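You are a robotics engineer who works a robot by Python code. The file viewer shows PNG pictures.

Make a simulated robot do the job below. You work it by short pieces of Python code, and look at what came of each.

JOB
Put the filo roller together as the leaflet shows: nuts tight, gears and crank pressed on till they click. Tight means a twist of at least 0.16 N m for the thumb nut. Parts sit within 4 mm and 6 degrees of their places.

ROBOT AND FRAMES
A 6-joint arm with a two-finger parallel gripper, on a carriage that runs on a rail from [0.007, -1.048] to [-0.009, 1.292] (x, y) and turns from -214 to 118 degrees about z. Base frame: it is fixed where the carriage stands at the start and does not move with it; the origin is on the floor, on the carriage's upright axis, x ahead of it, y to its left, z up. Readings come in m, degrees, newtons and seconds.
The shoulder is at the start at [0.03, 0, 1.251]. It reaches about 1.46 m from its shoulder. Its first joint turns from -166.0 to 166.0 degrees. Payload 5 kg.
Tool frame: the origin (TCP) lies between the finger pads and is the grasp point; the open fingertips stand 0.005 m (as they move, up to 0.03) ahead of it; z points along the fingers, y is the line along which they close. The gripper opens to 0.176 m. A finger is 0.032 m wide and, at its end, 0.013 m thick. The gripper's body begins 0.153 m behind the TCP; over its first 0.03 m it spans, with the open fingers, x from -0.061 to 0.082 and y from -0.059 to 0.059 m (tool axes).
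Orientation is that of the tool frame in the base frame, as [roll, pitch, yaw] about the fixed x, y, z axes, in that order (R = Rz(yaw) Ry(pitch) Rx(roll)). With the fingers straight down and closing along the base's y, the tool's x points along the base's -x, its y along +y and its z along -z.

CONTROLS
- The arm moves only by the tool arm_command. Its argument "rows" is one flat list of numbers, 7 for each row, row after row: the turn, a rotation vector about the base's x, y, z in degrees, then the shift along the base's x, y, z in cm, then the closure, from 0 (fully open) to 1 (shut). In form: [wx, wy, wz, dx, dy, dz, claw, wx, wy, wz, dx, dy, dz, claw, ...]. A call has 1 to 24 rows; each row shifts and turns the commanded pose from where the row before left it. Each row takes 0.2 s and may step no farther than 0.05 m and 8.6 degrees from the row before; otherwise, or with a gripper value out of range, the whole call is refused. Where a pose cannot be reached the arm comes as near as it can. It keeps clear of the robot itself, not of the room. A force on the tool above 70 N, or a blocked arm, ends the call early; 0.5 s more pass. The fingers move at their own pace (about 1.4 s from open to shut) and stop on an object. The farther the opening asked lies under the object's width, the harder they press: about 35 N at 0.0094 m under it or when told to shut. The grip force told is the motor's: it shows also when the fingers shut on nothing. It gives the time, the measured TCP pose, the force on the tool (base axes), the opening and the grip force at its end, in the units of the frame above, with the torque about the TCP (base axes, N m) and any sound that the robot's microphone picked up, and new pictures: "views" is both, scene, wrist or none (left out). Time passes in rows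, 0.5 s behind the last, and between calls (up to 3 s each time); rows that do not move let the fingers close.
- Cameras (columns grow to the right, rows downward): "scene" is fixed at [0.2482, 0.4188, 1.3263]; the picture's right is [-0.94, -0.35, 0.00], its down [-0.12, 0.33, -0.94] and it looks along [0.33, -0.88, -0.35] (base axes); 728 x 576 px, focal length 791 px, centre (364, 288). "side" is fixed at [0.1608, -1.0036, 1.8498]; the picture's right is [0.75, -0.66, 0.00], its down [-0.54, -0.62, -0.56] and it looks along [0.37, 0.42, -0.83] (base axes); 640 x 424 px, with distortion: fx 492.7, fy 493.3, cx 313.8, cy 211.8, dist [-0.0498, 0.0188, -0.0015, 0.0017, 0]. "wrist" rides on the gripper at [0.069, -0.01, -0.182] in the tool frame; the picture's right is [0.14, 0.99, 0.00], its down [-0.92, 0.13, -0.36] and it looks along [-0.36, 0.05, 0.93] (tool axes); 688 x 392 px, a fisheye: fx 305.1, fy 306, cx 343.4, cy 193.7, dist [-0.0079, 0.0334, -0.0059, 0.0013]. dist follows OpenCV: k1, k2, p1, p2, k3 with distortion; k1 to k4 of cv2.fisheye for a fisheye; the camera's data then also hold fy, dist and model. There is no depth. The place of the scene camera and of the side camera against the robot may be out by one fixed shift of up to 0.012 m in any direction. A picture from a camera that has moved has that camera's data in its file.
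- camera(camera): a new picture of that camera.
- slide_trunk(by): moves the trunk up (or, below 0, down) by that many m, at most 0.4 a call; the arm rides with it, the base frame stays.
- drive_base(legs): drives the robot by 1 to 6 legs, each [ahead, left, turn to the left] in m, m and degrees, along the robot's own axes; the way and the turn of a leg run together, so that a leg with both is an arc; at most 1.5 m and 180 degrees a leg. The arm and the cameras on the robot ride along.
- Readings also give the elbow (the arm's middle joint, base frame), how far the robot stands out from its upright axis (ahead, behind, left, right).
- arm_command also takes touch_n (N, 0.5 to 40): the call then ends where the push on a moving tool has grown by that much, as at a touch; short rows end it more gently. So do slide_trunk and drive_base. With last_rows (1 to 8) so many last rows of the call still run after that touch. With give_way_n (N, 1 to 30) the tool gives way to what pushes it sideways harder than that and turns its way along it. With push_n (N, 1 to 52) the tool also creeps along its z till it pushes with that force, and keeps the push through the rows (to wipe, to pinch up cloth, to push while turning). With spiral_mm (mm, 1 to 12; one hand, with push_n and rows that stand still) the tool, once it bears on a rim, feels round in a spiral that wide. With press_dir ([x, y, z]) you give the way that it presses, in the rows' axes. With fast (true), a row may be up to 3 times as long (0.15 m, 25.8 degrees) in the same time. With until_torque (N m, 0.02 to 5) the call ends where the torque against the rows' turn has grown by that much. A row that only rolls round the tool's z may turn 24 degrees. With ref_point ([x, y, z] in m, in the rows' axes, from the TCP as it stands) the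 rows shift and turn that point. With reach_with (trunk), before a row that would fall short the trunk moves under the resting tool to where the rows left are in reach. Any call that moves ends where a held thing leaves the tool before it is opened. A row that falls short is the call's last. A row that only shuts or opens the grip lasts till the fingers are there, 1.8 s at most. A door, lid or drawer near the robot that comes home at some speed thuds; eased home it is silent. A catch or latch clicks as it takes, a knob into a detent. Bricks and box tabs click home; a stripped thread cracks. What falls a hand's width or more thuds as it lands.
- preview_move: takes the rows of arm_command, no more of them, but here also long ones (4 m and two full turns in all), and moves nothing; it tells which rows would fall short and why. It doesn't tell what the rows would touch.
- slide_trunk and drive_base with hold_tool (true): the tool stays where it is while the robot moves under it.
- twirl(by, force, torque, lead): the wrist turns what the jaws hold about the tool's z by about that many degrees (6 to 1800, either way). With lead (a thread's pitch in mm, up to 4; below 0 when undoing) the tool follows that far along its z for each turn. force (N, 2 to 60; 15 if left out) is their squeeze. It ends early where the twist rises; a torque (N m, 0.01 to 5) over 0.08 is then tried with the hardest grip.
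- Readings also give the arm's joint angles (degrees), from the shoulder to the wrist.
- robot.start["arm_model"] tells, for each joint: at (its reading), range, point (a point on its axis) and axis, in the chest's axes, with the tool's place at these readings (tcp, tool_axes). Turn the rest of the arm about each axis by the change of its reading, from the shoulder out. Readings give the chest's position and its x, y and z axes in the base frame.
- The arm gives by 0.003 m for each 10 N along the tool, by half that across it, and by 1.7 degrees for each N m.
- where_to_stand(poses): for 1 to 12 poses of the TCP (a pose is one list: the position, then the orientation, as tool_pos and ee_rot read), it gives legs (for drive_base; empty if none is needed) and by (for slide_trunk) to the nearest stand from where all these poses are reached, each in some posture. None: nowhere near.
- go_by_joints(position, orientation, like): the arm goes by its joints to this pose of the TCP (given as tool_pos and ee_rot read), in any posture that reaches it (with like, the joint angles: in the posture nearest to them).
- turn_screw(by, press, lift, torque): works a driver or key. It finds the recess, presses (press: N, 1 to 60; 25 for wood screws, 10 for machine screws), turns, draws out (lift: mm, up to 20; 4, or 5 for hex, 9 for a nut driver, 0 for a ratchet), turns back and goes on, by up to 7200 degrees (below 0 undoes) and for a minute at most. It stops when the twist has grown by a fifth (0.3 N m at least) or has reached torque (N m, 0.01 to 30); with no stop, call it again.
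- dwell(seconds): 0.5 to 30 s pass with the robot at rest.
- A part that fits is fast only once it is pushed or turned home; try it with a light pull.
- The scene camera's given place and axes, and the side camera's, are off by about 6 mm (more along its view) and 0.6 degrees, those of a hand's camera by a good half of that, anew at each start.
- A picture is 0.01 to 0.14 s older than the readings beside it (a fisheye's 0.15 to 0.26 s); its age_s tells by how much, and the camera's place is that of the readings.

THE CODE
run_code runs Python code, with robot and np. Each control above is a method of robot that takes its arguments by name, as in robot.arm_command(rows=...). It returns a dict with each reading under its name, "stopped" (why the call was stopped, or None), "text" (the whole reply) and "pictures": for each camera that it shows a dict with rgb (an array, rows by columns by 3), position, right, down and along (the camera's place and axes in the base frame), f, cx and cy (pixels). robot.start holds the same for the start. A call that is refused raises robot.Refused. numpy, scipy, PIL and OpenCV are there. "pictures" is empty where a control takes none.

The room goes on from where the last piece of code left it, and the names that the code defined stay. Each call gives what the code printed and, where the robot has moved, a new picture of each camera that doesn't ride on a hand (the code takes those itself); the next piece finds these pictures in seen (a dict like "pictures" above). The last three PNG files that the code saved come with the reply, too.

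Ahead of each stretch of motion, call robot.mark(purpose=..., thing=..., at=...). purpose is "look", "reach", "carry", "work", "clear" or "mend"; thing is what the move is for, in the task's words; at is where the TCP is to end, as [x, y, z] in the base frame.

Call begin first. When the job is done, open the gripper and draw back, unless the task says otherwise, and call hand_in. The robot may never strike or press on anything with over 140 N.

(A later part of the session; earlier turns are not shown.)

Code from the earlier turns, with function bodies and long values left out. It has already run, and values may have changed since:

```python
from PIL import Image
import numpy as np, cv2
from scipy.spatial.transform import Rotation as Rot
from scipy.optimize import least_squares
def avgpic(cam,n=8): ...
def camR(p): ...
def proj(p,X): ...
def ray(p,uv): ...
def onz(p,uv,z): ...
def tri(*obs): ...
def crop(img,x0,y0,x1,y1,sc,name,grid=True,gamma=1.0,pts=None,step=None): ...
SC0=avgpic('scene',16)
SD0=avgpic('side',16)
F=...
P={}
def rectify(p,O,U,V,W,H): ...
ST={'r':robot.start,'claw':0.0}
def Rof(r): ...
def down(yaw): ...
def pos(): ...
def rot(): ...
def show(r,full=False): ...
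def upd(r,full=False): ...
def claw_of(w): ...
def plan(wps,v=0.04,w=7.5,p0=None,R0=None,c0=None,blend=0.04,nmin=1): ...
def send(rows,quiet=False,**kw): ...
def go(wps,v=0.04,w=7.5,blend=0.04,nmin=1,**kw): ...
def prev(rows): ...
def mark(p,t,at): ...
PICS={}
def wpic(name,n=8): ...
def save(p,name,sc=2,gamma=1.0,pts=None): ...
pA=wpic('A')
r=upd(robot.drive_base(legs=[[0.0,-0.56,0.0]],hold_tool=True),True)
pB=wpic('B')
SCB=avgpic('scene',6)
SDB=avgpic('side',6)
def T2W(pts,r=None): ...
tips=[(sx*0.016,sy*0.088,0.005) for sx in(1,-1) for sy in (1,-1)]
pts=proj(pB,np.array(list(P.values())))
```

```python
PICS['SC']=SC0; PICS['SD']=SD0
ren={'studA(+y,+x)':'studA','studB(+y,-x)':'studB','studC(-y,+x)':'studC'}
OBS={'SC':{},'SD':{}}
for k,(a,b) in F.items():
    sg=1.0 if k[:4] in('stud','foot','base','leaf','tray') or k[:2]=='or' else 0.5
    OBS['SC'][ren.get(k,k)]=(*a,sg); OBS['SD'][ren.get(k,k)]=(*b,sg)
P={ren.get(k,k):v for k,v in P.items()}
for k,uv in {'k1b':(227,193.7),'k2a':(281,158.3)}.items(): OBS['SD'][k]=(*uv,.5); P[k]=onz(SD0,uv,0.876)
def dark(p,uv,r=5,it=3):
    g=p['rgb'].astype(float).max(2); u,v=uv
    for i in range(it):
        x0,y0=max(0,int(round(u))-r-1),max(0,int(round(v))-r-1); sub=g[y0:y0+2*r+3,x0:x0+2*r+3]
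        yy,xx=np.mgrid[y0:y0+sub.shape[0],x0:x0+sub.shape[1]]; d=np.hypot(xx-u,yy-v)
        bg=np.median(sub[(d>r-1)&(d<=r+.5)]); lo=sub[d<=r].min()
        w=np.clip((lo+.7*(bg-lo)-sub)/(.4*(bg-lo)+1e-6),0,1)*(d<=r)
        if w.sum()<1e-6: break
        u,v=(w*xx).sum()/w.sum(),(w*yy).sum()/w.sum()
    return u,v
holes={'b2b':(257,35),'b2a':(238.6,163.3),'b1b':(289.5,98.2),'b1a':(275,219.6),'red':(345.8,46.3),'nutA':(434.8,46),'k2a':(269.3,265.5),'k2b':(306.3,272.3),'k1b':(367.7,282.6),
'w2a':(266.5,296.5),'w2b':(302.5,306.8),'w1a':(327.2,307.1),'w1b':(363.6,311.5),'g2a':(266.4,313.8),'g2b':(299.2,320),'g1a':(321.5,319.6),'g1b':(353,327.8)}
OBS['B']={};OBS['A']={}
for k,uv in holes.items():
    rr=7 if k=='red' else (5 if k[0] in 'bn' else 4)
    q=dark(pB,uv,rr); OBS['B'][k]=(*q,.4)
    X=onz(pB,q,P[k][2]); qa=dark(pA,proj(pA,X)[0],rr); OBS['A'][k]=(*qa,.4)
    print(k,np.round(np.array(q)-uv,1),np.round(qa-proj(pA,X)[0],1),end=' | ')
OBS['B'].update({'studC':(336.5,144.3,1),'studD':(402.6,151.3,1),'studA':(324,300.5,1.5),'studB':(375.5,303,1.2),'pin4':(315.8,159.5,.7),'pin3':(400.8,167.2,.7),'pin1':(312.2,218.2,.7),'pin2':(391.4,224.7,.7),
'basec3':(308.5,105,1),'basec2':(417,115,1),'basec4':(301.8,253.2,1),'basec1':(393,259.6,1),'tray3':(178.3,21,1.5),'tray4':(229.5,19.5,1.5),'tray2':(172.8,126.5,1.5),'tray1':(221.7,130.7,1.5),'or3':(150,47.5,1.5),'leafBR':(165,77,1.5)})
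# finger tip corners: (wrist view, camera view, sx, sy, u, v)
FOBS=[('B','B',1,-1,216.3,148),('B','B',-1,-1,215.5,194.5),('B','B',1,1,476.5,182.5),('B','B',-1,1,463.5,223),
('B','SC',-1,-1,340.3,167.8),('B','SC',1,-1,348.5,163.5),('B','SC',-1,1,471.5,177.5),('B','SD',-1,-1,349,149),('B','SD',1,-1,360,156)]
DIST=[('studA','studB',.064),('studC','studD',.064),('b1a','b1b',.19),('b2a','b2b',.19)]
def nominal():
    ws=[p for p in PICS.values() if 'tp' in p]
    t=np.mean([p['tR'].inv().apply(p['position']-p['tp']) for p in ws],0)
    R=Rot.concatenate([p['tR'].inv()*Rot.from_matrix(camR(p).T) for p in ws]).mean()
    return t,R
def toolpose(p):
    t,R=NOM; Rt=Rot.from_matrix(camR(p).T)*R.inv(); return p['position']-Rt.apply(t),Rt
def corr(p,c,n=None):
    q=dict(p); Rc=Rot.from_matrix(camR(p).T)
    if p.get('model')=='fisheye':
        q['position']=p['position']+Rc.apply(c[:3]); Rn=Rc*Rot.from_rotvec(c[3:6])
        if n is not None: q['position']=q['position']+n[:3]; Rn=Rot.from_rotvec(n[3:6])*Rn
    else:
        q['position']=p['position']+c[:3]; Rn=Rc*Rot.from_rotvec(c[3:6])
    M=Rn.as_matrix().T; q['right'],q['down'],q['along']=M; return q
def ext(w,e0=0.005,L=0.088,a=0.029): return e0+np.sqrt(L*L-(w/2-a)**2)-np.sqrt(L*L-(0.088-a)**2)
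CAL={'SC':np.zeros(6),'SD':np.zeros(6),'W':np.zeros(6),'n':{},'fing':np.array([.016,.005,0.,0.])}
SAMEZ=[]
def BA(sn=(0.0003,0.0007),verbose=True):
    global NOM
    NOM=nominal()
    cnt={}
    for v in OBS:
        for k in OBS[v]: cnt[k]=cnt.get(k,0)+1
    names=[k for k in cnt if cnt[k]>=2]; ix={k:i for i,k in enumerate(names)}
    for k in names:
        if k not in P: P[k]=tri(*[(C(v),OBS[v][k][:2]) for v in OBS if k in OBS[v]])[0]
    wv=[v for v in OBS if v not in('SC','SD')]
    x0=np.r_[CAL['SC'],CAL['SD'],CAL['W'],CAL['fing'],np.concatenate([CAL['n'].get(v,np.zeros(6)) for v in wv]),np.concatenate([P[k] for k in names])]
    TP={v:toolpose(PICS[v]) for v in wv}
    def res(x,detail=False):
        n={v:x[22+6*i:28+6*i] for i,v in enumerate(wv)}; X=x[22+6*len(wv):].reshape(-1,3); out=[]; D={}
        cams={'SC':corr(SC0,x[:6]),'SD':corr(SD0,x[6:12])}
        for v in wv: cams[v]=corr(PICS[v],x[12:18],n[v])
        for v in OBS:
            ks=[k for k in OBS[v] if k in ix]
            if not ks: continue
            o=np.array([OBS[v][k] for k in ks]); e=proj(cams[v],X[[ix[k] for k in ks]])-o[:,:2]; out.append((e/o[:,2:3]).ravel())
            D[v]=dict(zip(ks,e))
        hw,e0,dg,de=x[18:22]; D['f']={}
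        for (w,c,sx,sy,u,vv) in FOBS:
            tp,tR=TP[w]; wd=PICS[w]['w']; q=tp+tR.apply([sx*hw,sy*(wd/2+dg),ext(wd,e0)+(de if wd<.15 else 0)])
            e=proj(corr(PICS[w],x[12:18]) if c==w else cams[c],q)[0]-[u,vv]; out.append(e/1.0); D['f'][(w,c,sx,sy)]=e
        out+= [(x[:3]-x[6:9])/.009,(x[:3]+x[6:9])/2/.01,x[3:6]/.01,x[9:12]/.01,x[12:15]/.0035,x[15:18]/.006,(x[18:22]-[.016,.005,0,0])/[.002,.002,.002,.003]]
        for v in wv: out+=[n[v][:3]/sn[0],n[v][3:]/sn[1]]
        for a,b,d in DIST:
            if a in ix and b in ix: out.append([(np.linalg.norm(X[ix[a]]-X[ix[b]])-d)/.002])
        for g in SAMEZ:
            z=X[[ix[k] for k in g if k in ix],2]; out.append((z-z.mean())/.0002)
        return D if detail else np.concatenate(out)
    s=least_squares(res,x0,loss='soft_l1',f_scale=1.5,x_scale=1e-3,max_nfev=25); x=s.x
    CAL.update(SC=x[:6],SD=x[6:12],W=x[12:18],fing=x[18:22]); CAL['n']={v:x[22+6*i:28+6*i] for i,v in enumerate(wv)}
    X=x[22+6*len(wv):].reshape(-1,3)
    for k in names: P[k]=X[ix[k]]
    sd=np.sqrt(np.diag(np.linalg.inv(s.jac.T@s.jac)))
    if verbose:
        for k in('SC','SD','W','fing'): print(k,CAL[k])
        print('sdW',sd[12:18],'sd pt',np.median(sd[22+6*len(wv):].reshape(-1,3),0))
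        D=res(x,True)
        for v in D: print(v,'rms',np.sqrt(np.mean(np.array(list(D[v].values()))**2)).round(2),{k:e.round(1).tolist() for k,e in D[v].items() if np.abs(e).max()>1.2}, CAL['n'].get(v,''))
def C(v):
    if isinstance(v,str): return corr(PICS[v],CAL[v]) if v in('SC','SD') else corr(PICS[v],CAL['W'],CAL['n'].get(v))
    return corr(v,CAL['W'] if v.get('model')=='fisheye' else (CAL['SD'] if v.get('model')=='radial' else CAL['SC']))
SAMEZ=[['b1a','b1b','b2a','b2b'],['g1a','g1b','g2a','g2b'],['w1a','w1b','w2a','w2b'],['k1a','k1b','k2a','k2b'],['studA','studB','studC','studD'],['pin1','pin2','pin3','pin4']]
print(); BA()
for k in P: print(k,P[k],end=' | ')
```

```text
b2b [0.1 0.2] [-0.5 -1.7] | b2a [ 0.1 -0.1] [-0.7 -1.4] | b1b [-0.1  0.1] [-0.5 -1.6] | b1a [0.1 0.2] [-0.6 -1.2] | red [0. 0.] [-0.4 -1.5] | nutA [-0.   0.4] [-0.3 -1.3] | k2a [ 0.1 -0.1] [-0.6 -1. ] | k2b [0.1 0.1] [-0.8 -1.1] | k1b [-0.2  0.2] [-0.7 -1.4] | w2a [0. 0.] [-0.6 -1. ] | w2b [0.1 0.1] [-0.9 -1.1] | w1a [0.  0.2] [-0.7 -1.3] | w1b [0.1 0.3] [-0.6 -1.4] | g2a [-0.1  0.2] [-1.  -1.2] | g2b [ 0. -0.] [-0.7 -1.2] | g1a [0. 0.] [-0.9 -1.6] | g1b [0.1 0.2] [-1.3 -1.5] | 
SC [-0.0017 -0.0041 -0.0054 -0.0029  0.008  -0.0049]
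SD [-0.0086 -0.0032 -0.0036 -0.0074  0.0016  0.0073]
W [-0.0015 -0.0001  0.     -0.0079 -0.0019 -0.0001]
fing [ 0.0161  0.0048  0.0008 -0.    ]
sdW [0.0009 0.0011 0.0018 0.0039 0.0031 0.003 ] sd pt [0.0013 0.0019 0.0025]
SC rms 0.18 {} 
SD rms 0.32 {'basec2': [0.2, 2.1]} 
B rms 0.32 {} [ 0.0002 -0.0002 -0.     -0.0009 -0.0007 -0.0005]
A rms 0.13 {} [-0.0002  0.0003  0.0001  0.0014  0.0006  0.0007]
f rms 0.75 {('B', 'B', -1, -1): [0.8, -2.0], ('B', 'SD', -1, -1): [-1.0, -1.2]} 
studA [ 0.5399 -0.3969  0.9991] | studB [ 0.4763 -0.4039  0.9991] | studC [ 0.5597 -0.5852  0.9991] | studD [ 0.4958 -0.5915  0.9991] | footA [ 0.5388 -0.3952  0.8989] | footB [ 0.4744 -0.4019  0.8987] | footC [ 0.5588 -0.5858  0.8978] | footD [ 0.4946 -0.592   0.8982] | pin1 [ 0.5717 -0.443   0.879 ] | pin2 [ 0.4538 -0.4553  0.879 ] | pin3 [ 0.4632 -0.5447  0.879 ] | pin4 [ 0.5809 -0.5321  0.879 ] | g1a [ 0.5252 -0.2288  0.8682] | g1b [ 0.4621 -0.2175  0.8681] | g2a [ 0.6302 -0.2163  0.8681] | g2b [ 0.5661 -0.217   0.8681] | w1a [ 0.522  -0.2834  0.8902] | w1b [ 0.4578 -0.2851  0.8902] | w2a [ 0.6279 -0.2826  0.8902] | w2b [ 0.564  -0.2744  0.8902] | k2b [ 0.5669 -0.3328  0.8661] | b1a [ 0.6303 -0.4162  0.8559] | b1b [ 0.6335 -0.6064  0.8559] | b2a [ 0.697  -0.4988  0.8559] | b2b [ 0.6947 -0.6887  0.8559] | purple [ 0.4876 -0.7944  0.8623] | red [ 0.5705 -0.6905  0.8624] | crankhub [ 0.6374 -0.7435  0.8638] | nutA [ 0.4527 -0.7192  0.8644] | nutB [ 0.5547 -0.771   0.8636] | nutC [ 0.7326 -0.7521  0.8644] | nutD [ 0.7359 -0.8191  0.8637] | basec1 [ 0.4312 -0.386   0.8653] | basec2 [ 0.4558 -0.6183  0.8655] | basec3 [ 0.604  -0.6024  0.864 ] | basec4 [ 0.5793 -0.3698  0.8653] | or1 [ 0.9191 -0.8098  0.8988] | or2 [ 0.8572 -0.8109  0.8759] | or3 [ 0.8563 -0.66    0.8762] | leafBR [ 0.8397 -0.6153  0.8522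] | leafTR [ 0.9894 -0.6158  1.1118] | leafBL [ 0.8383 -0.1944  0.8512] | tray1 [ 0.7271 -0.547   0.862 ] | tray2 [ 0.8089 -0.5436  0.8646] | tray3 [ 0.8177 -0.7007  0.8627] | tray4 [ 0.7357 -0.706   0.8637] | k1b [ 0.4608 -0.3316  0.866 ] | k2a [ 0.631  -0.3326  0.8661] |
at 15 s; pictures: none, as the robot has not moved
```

```python
mark('reach','yellow tray',(0.7724,-0.6243,0.877))
r=go([((0.7724,-0.6243,1.04),down(-86.85),claw_of(0.12)),((0.7724,-0.6243,0.945),None,claw_of(0.102))],v=0.04,blend=0.06)
ps=[robot.camera(camera='wrist')['pictures']['wrist'] for i in range(3)]
for p in ps: print(p['position'],p['along'],p['age_s'])
pC=wpic('C')
print(np.abs(ps[0]['rgb'].astype(float)-pC['rgb']).mean(),np.abs(ps[2]['rgb'].astype(float)-pC['rgb']).mean())
save(pC,'a.png',pts=proj(C('C'),np.array(list(P.values()))))
print(toolpose(pC)[0],toolpose(pC)[1].as_euler('xyz',degrees=True))
```

```text
time=17.7 tool_pos=[0.7731, -0.6262, 0.9449] ee_rot=[179.8, 0.0, -86.9] contact_force=[0.6, -0.3, -0.5] torque=[-0.01, -0.04, 0.0] width=0.1022 grip_force=0.1 stopped= None
   > joints allow a turn about the tool's z of: [270.0, -70.0]
[ 0.7866 -0.6924  1.1263] [-0.0728  0.3548 -0.9321] 0.206
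[ 0.7866 -0.6924  1.1263] [-0.0728  0.3548 -0.9321] 0.206
[ 0.7866 -0.6924  1.1263] [-0.0728  0.3548 -0.9321] 0.206
6.986301860860623 0.8536871143806359
[ 0.773  -0.6243  0.9448] [179.7981  -0.0534 -86.7453]
at 18 s; pictures: scene, side, a.png
```

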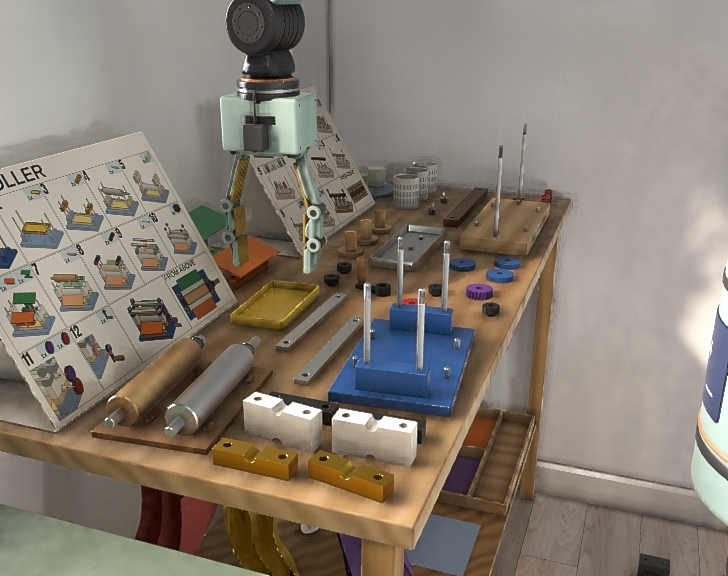

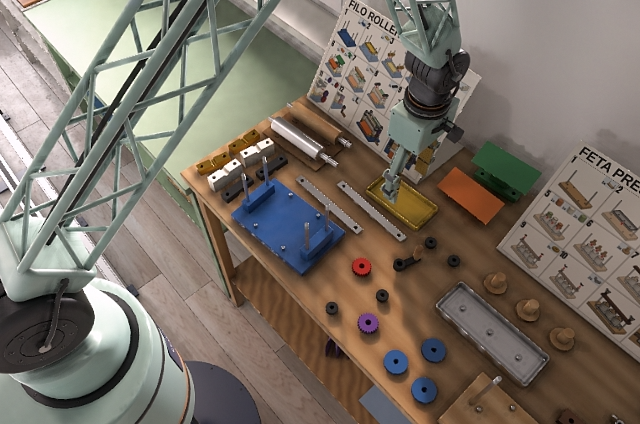

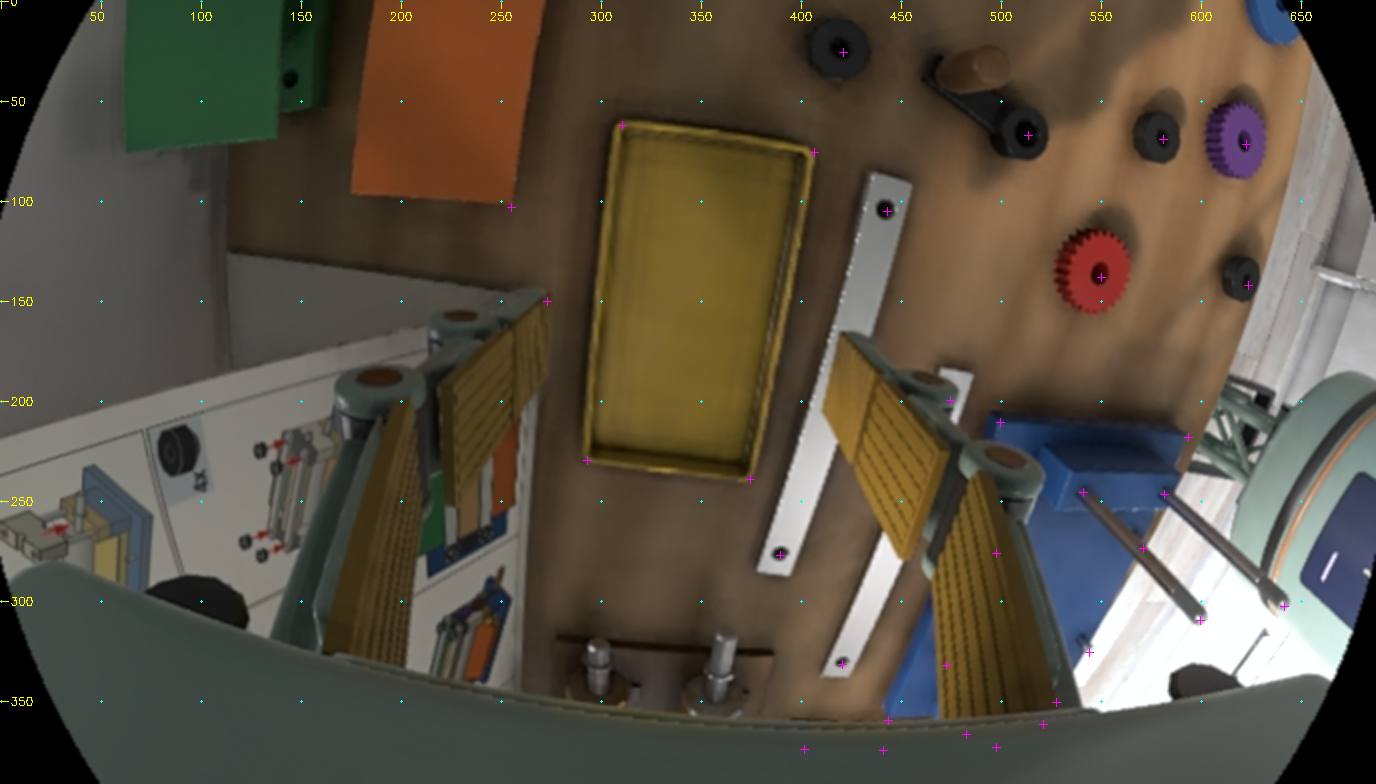

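```python
SCC=avgpic('scene',6); SDC=avgpic('side',6)
crop(pC,210,40,480,300,5,'a.png',gamma=.8); crop(pC,400,0,660,340,4,'b.png',gamma=.7)
crop(SCC,200,140,340,290,8,'c.png')
```

```text
at 18 s; pictures: a.png, b.png, c.png
```

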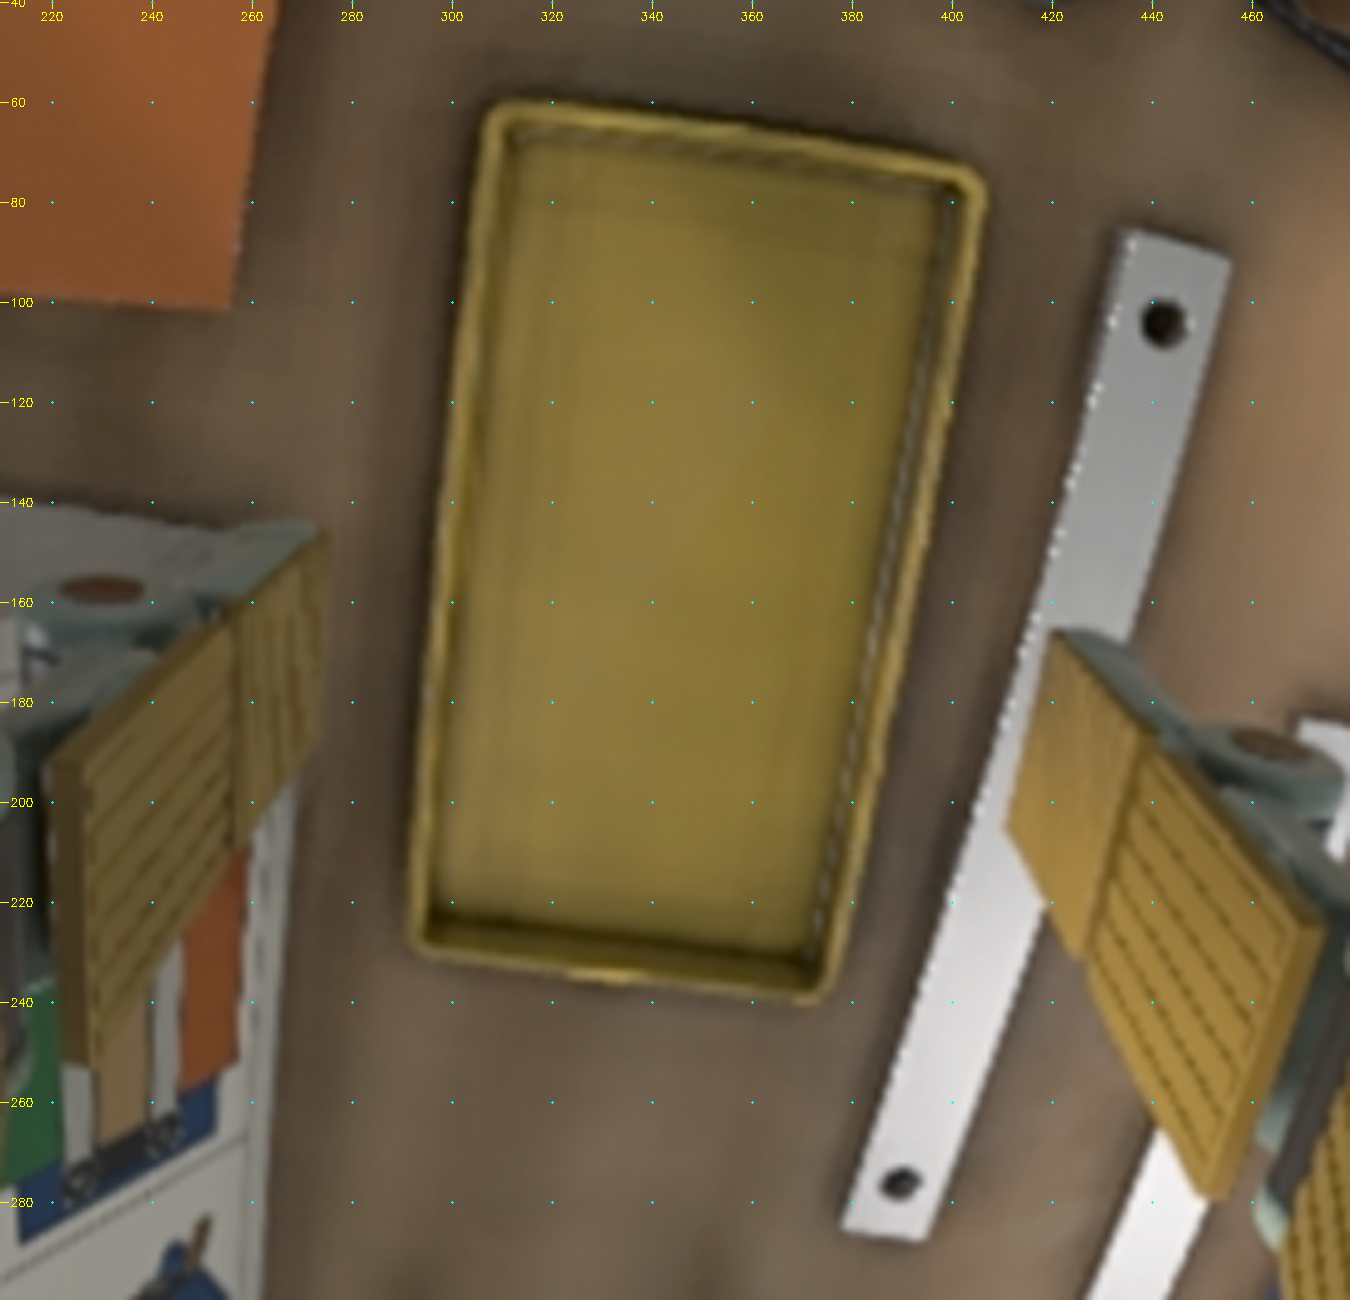

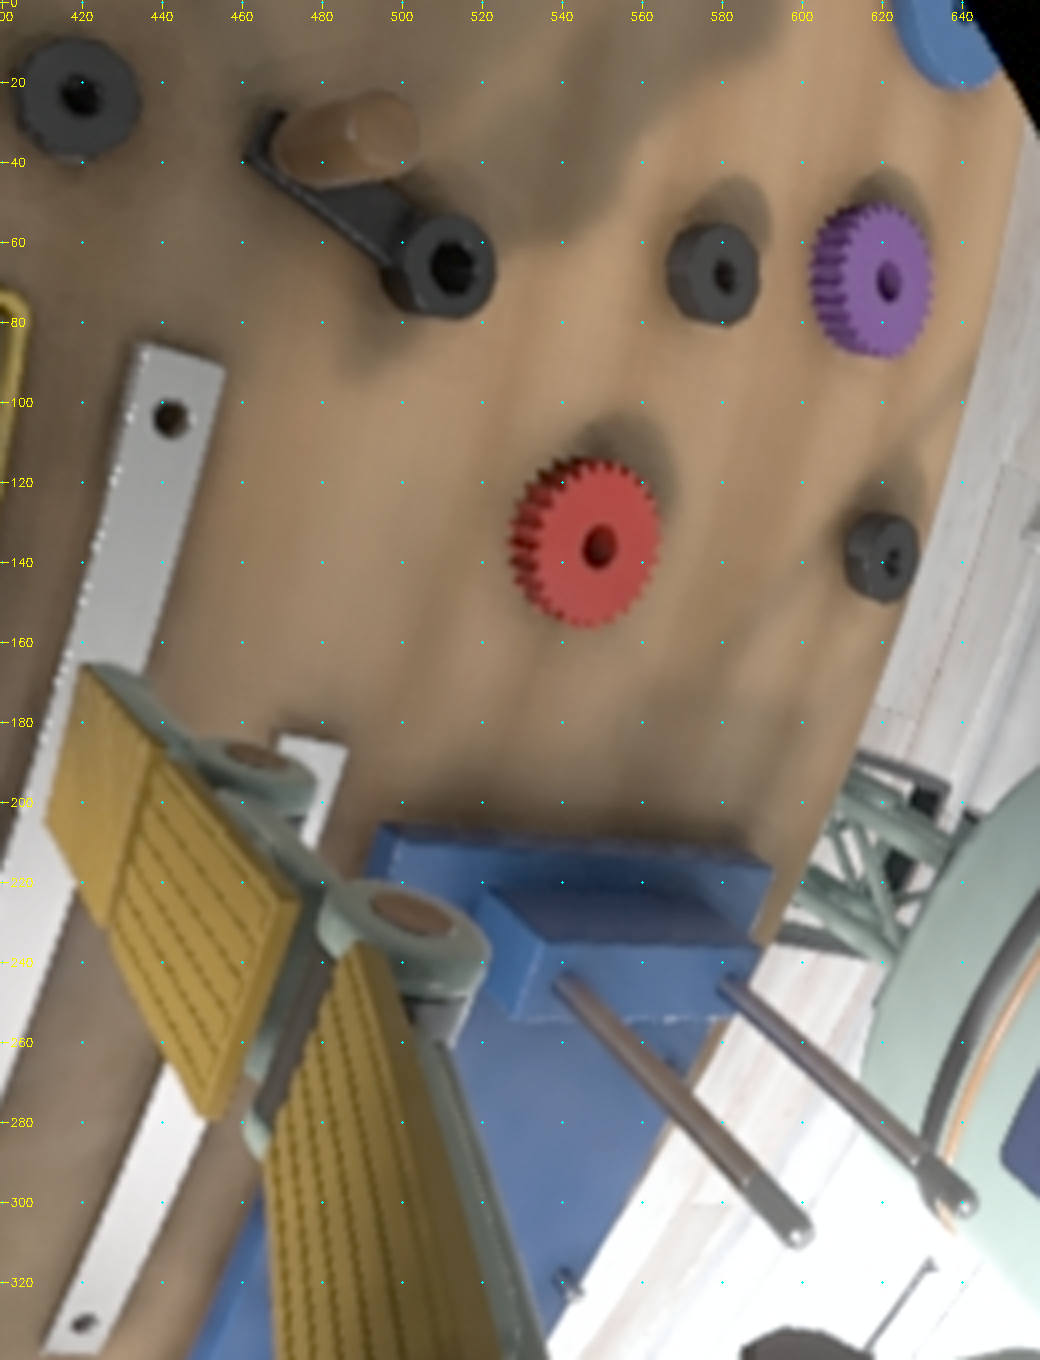

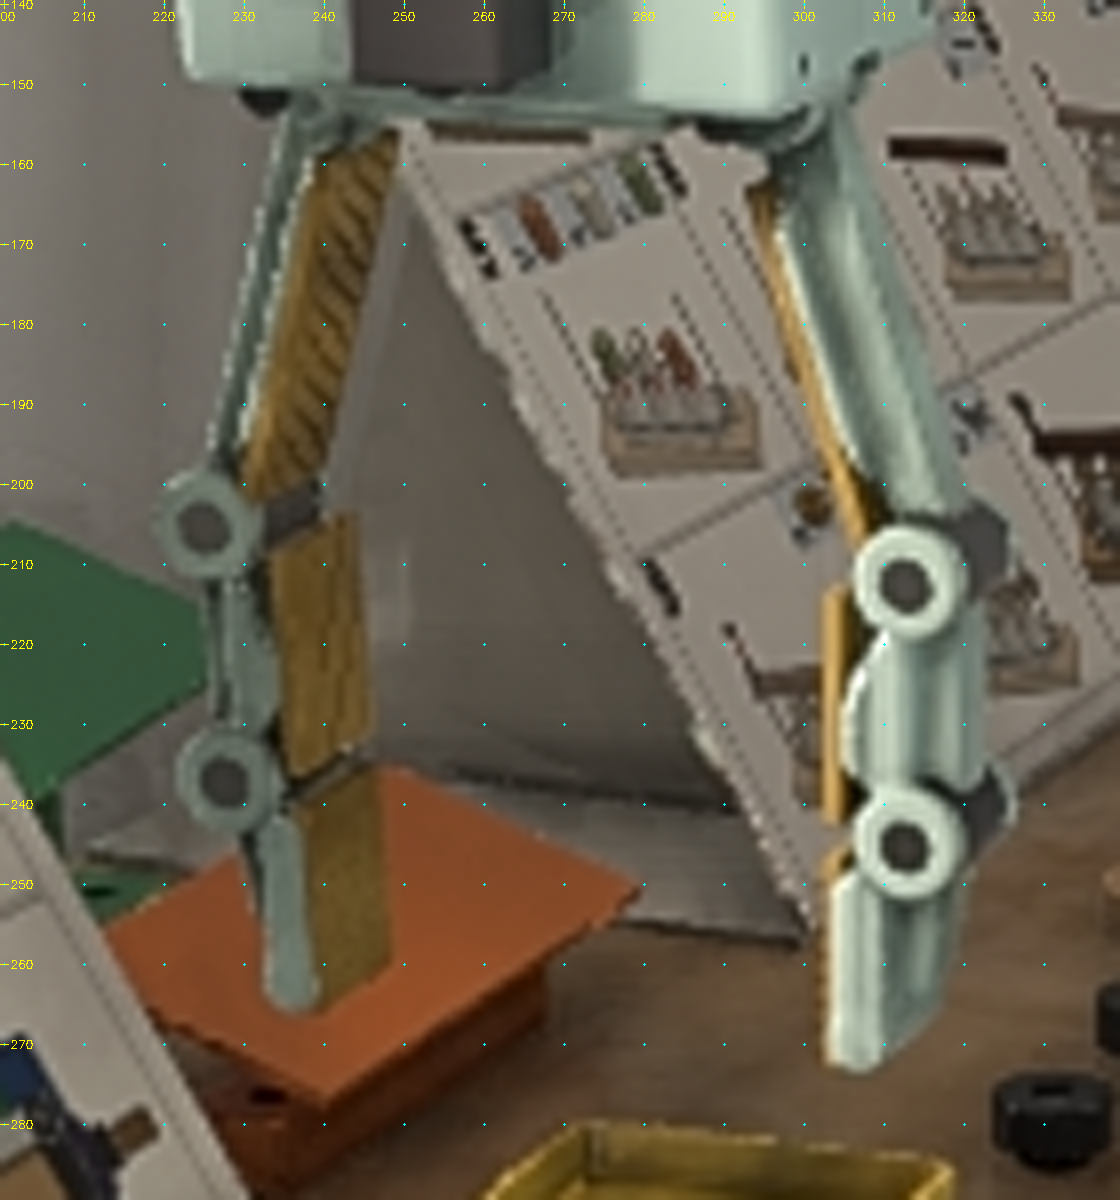

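```python
OBS['C']={'b2b':(442.3,104.4,.4),'b2a':(389.7,276.1,.4),'b1a':(420.6,330.3,.5),'red':(549.4,136.1,.4),'purple':(621.8,69.8,.5),'nutB':(580.6,68.3,.6),'nutA':(622.6,139.8,.7),'nutC':(419.8,23.7,.6),'crankhub':(512.6,66.3,.6),
'studC':(598.8,308.5,1),'studD':(640.5,301,1),'footC':(541,245.3,1),'footD':(581.3,246.3,1),'basec3':(499,209.3,1),'basec2':(592.7,217.5,1),'or3':(255.7,102,1),
'tray3':(307.5,60.5,2),'tray4':(406.5,74.5,2),'tray2':(292,229.5,2),'tray1':(375,239.8,2)}
FOBS+=[('C','C',1,-1,275.3,145.5),('C','C',-1,-1,273,188.5),('C','C',1,1,420,166),('C','C',-1,1,410.3,205),('C','SC',-1,-1,239.8,266),('C','SC',1,-1,248.5,260),('C','SC',-1,1,302.8,272.5)]
OBS['SD'].pop('basec2')
BA(sn=(0.0006,0.001))
for k in P: print(k,P[k],end=' | ')
c=C('C')
print(); 
def mid(c,uvs,z): return onz(c,uvs,z)
z=0.8635
print('rim',mid(c,[(305.5,90),(300.5,140),(294.5,200),(402.3,100),(393.5,150),(381.5,210),(330,62.7),(380,69.5),(310,232),(360,237.8)],z))
```

```text
SC [-0.0014 -0.002  -0.0053 -0.0026  0.0091 -0.0038]
SD [-0.0102 -0.004  -0.0006 -0.0083  0.0028  0.0085]
W [-0.0015 -0.0007 -0.0009 -0.0077 -0.0014  0.0019]
fing [0.0161 0.0051 0.0012 0.0022]
sdW [0.0006 0.0009 0.0017 0.0027 0.0024 0.0023] sd pt [0.0011 0.0014 0.0021]
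SC rms 0.21 {} 
SD rms 0.27 {} 
B rms 0.3 {} [ 0.0005 -0.0004 -0.0001 -0.001  -0.0008 -0.0003]
A rms 0.13 {} [-0.0001  0.0004  0.0002  0.0009  0.0003  0.0011]
C rms 0.39 {'tray3': [1.4, 0.0]} [-0.0001  0.0002  0.0002  0.0004  0.0002 -0.0005]
f rms 0.62 {('B', 'B', -1, -1): [0.7, -1.9], ('B', 'SD', -1, -1): [-1.1, -1.2]} 
studA [ 0.5401 -0.3973  0.9987] | studB [ 0.4763 -0.4041  0.9987] | studC [ 0.5599 -0.5857  0.9987] | studD [ 0.4958 -0.5922  0.9987] | footA [ 0.539  -0.3956  0.8982] | footB [ 0.4744 -0.4022  0.898 ] | footC [ 0.5585 -0.5862  0.8977] | footD [ 0.4943 -0.5922  0.8978] | pin1 [ 0.572  -0.4437  0.8783] | pin2 [ 0.4537 -0.4557  0.8783] | pin3 [ 0.463  -0.5454  0.8783] | pin4 [ 0.5811 -0.533   0.8783] | g1a [ 0.5257 -0.2287  0.8674] | g1b [ 0.4624 -0.2173  0.8673] | g2a [ 0.631  -0.2164  0.8673] | g2b [ 0.5667 -0.217   0.8674] | w1a [ 0.5223 -0.2835  0.8895] | w1b [ 0.458  -0.285   0.8895] | w2a [ 0.6286 -0.2829  0.8895] | w2b [ 0.5645 -0.2745  0.8895] | k2b [ 0.5673 -0.3331  0.8653] | b1a [ 0.6307 -0.417   0.8551] | b1b [ 0.6338 -0.6075  0.8552] | b2a [ 0.6974 -0.4998  0.8552] | b2b [ 0.695  -0.69    0.8552] | purple [ 0.4872 -0.7964  0.8615] | red [ 0.5705 -0.6921  0.8612] | crankhub [ 0.6374 -0.7446  0.8631] | nutA [ 0.4522 -0.7207  0.8632] | nutB [ 0.5543 -0.7725  0.8631] | nutC [ 0.7333 -0.7544  0.8635] | nutD [ 0.7362 -0.8211  0.863 ] | basec1 [ 0.4312 -0.3861  0.8646] | basec2 [ 0.4553 -0.6192  0.8642] | basec3 [ 0.6042 -0.6036  0.8631] | basec4 [ 0.5797 -0.3702  0.8646] | or1 [ 0.9198 -0.8121  0.8983] | or2 [ 0.8578 -0.8131  0.8753] | or3 [ 0.8564 -0.6615  0.8758] | leafBR [ 0.8405 -0.6168  0.8515] | leafTR [ 0.9905 -0.6176  1.112 ] | leafBL [ 0.8397 -0.1949  0.8505] | tray1 [ 0.7273 -0.5476  0.8618] | tray2 [ 0.8096 -0.5445  0.8643] | tray3 [ 0.8192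 -0.7026  0.8617] | tray4 [ 0.7358 -0.7076  0.8632] | k1b [ 0.4609 -0.3317  0.8653] | k2a [ 0.6316 -0.333   0.8653] | 
rim [[ 0.8174 -0.677   0.8635]
 [ 0.8144 -0.6328  0.8635]
 [ 0.8117 -0.575   0.8635]
 [ 0.7342 -0.685   0.8635]
 [ 0.7316 -0.6397  0.8635]
 [ 0.7285 -0.5806  0.8635]
 [ 0.8011 -0.7037  0.8635]
 [ 0.7587 -0.7065  0.8635]
 [ 0.7921 -0.5439  0.8635]
 [ 0.7423 -0.547   0.8635]]
at 18 s; pictures: none, as the robot has not moved
```

```python
def frame_from(pts_local,pts_world):
    A=np.array(pts_local)[:,:2]; B=np.array(pts_world)[:,:2]; a=A-A.mean(0); b=B-B.mean(0)
    th=np.arctan2((a[:,0]*b[:,1]-a[:,1]*b[:,0]).sum(),(a*b).sum()); Rm=np.array([[np.cos(th),-np.sin(th)],[np.sin(th),np.cos(th)]])
    o=B.mean(0)-Rm@A.mean(0); return o,np.degrees(th),B-(A@Rm.T+o)
LOC={'studA':(.032,.095),'studB':(-.032,.095),'studC':(.032,-.095),'studD':(-.032,-.095),'footA':(.032,.095),'footB':(-.032,.095),'footC':(.032,-.095),'footD':(-.032,-.095),'pin1':(.0595,.045),'pin2':(-.0595,.045),'pin3':(-.0595,-.045),'pin4':(.0595,-.045)}
BO,BY,e=frame_from(list(LOC.values()),[P[k] for k in LOC]); print(BO,BY,e*1000)
def B2W(x,y,z): return np.r_[BO,0]+Rot.from_euler('z',BY,degrees=True).apply([x,y,z])
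def W2B(X): return Rot.from_euler('z',-BY,degrees=True).apply(np.array(X)-np.r_[BO,0])
print(W2B(onz(C('B'),[(329.5,118),(398,124.5),(328,135.5),(395.5,141.5),(320.5,248.5),(378.5,252.3),(320,261),(377,265)],0.898)))
print(W2B(onz(C('C'),[(535.5,234),(590,236),(528,254.3),(580,254.3)],0.898)))
# pose estimate that is not disturbed by reading noise
def vispose(v):
    tp,tR=toolpose(PICS[v]); n=CAL['n'].get(v,np.zeros(6)); dR=Rot.from_rotvec(n[3:]); cp=PICS[v]['position']
    return cp+n[:3]+dR.apply(tp-cp),dR*tR
ST['p'],ST['R']=vispose('C'); print(ST['p'],ST['R'].as_euler('xyz',degrees=True))
def send(rows,quiet=False,**kw):
    rows=np.atleast_2d(np.array(rows,float)); nch=int(np.ceil(len(rows)/24))
    for ch in np.array_split(rows,nch):
        r=robot.arm_command(rows=[float(x) for x in ch.ravel()],**kw); ST['r']=r; ST['claw']=float(ch[-1,6])
        if r['stopped'] or any(k in kw for k in('push_n','give_way_n','ref_point')):
            ST['p']=pos(); ST['R']=rot()
            if r['stopped']: break
        else:
            for row in ch: ST['p']=ST['p']+row[3:6]/100; ST['R']=Rot.from_rotvec(np.radians(row[:3]))*ST['R']
    if not quiet: show(r); print('   reading-est mm',((pos()-ST['p'])*1000).round(1),'deg',np.degrees((rot()*ST['R'].inv()).as_rotvec()).round(2))
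    return r
def go(wps,v=0.04,w=7.5,blend=0.04,nmin=1,**kw): return send(plan(wps,v,w,p0=ST['p'],R0=ST['R'],blend=blend,nmin=nmin),**kw)
def grip(w,**kw): return send([[0,0,0,0,0,0,claw_of(w)]],**kw)
mark('reach','yellow tray',(0.7725,-0.6253,0.882))
r=go([((0.7725,-0.6253,0.882),down(-86.85),claw_of(0.098))],v=0.02)
if not r['stopped'] and abs(r['contact_force'][2])<3: r=grip(0.078)
pD=wpic('D'); save(pD,'a.png')
crop(avgpic('scene',3),200,230,360,350,7,'b.png')
```

```text
[ 0.5174 -0.4944] 5.90179068186117 [[ 0.7298 -0.6445]
 [ 0.5937 -0.8721]
 [ 0.9411 -0.0738]
 [ 0.5325  0.0546]
 [-0.4109  1.0781]
 [-1.3115  1.0508]
 [-0.4994 -0.561 ]
 [-1.0129  0.0341]
 [ 0.0639 -0.1211]
 [ 0.169   0.1027]
 [ 0.2542 -0.115 ]
 [-0.0495  0.0673]]
[[ 0.0446 -0.1064  0.898 ]
 [-0.0429 -0.1068  0.898 ]
 [ 0.0447 -0.0837  0.898 ]
 [-0.0426 -0.0843  0.898 ]
 [ 0.044   0.0838  0.898 ]
 [-0.0427  0.083   0.898 ]
 [ 0.0435  0.1064  0.898 ]
 [-0.0438  0.1063  0.898 ]]
[[ 0.0447 -0.1084  0.898 ]
 [-0.0407 -0.1082  0.898 ]
 [ 0.0445 -0.0845  0.898 ]
 [-0.0366 -0.0842  0.898 ]]
[ 0.7729 -0.6247  0.9451] [179.7866  -0.0135 -86.8245]
time=19.1 tool_pos=[0.7718, -0.6259, 0.8848] ee_rot=[-179.1, 0.2, -86.6] contact_force=[1.5, 0.8, 7.2] torque=[0.01, -0.38, 0.04] width=0.1001 grip_force=2.4 stopped= None
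   > joints allow a turn about the tool's z of: [270.0, -70.0]
   reading-est mm [-0.7 -0.6  2.8] deg [ 0.25 -0.89  0.25]
at 19 s; pictures: scene, side, a.png, b.png
```

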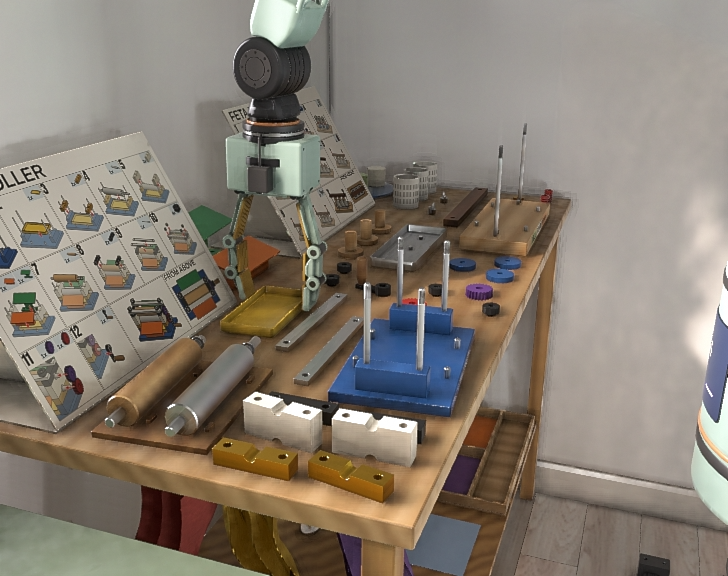

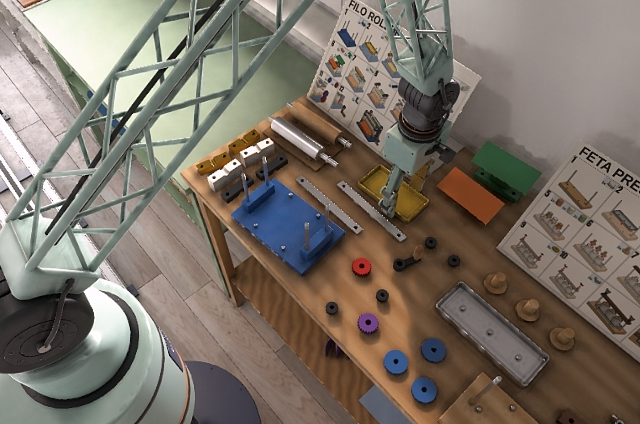

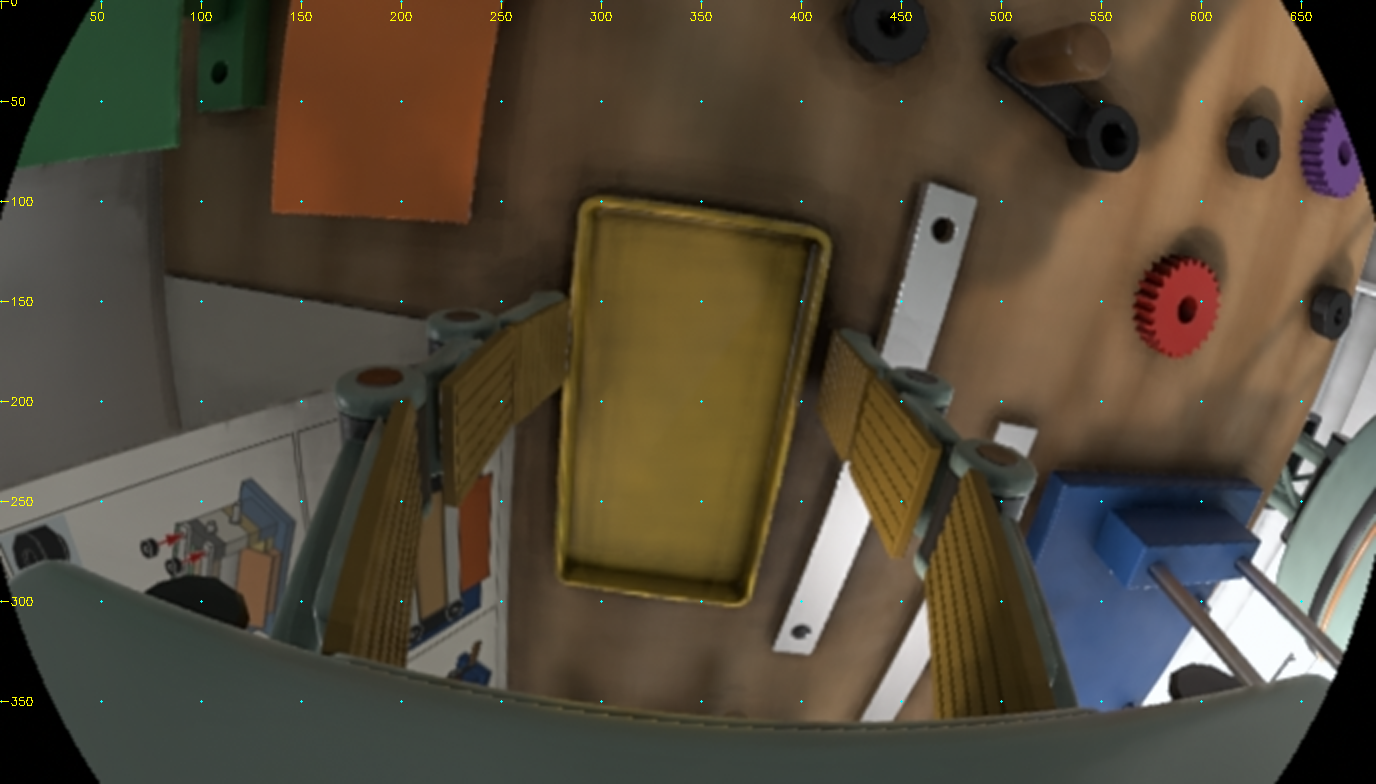

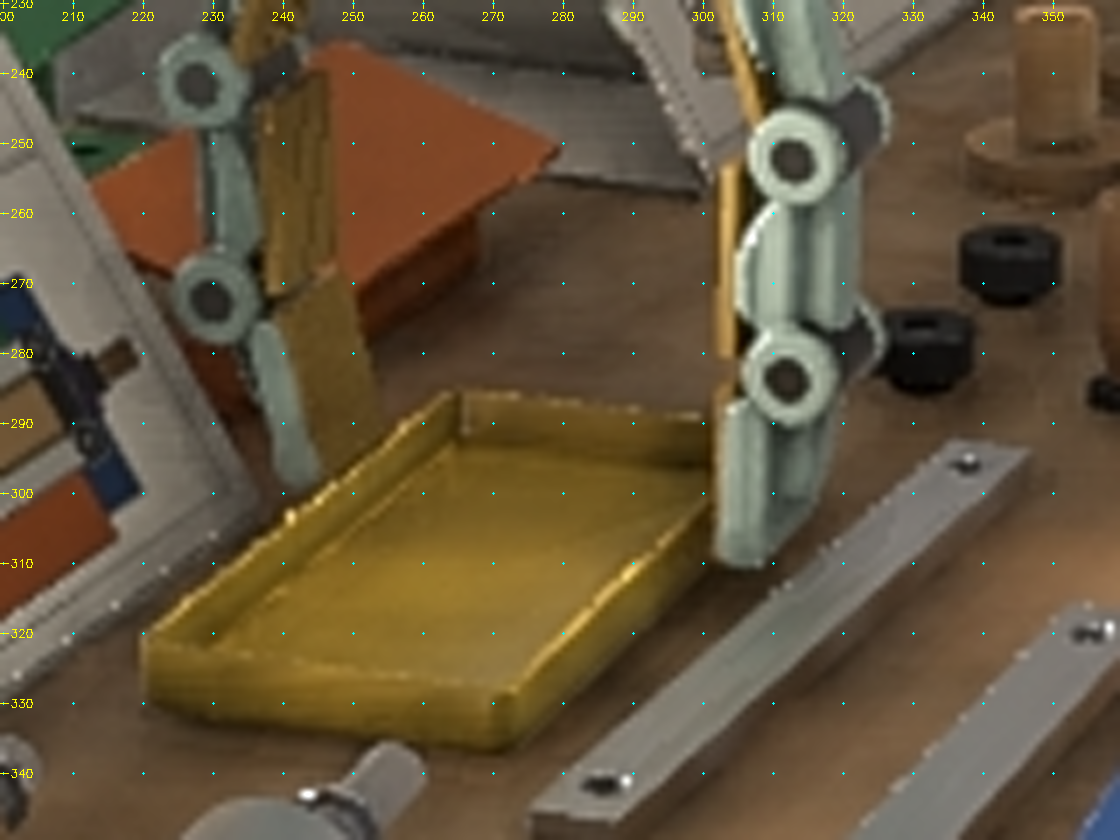

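```python
SCD=avgpic('scene',6); SDD=avgpic('side',6)
def diffpic(a,b,name,k=4):
    A=a['rgb'].astype(float);B=b['rgb'].astype(float); B*=A.mean()/B.mean()
    Image.fromarray(cv2.resize(np.clip(128+k*(B-A),0,255).astype(np.uint8),None,fx=2,fy=2)).save(name)
diffpic(SC0,SCD,'a.png',2)
crop(SDD,340,140,460,250,10,'b.png',gamma=.8)
crop(pD,190,80,440,320,5,'c.png',gamma=.7)
c=C(pD)
print(mid(c,[(290,125),(286,180),(281,260),(409,140),(398,190),(381,270),(320,100.7),(390,111),(300,292),(360,300)],0.8635))
print(tri((C(SCD),(272,328)),(C(SDD),(358,181.5))))
print(robot.camera(camera='wrist').keys())
```

```text
[[ 0.8187 -0.6558  0.8635]
 [ 0.8159 -0.616   0.8635]
 [ 0.8123 -0.5464  0.8635]
 [ 0.7368 -0.6617  0.8635]
 [ 0.7353 -0.6245  0.8635]
 [ 0.7302 -0.554   0.8635]
 [ 0.8013 -0.6757  0.8635]
 [ 0.7543 -0.6782  0.8635]
 [ 0.7928 -0.5161  0.8635]
 [ 0.7398 -0.5184  0.8635]]
(array([ 0.7285, -0.5191,  0.8633]), [array([-0.4, -0.3]), array([-0.1,  0.2])])
dict_keys(['stopped', 'text', 'taken', 'pictures'])
at 19 s; pictures: a.png, b.png, c.png
```

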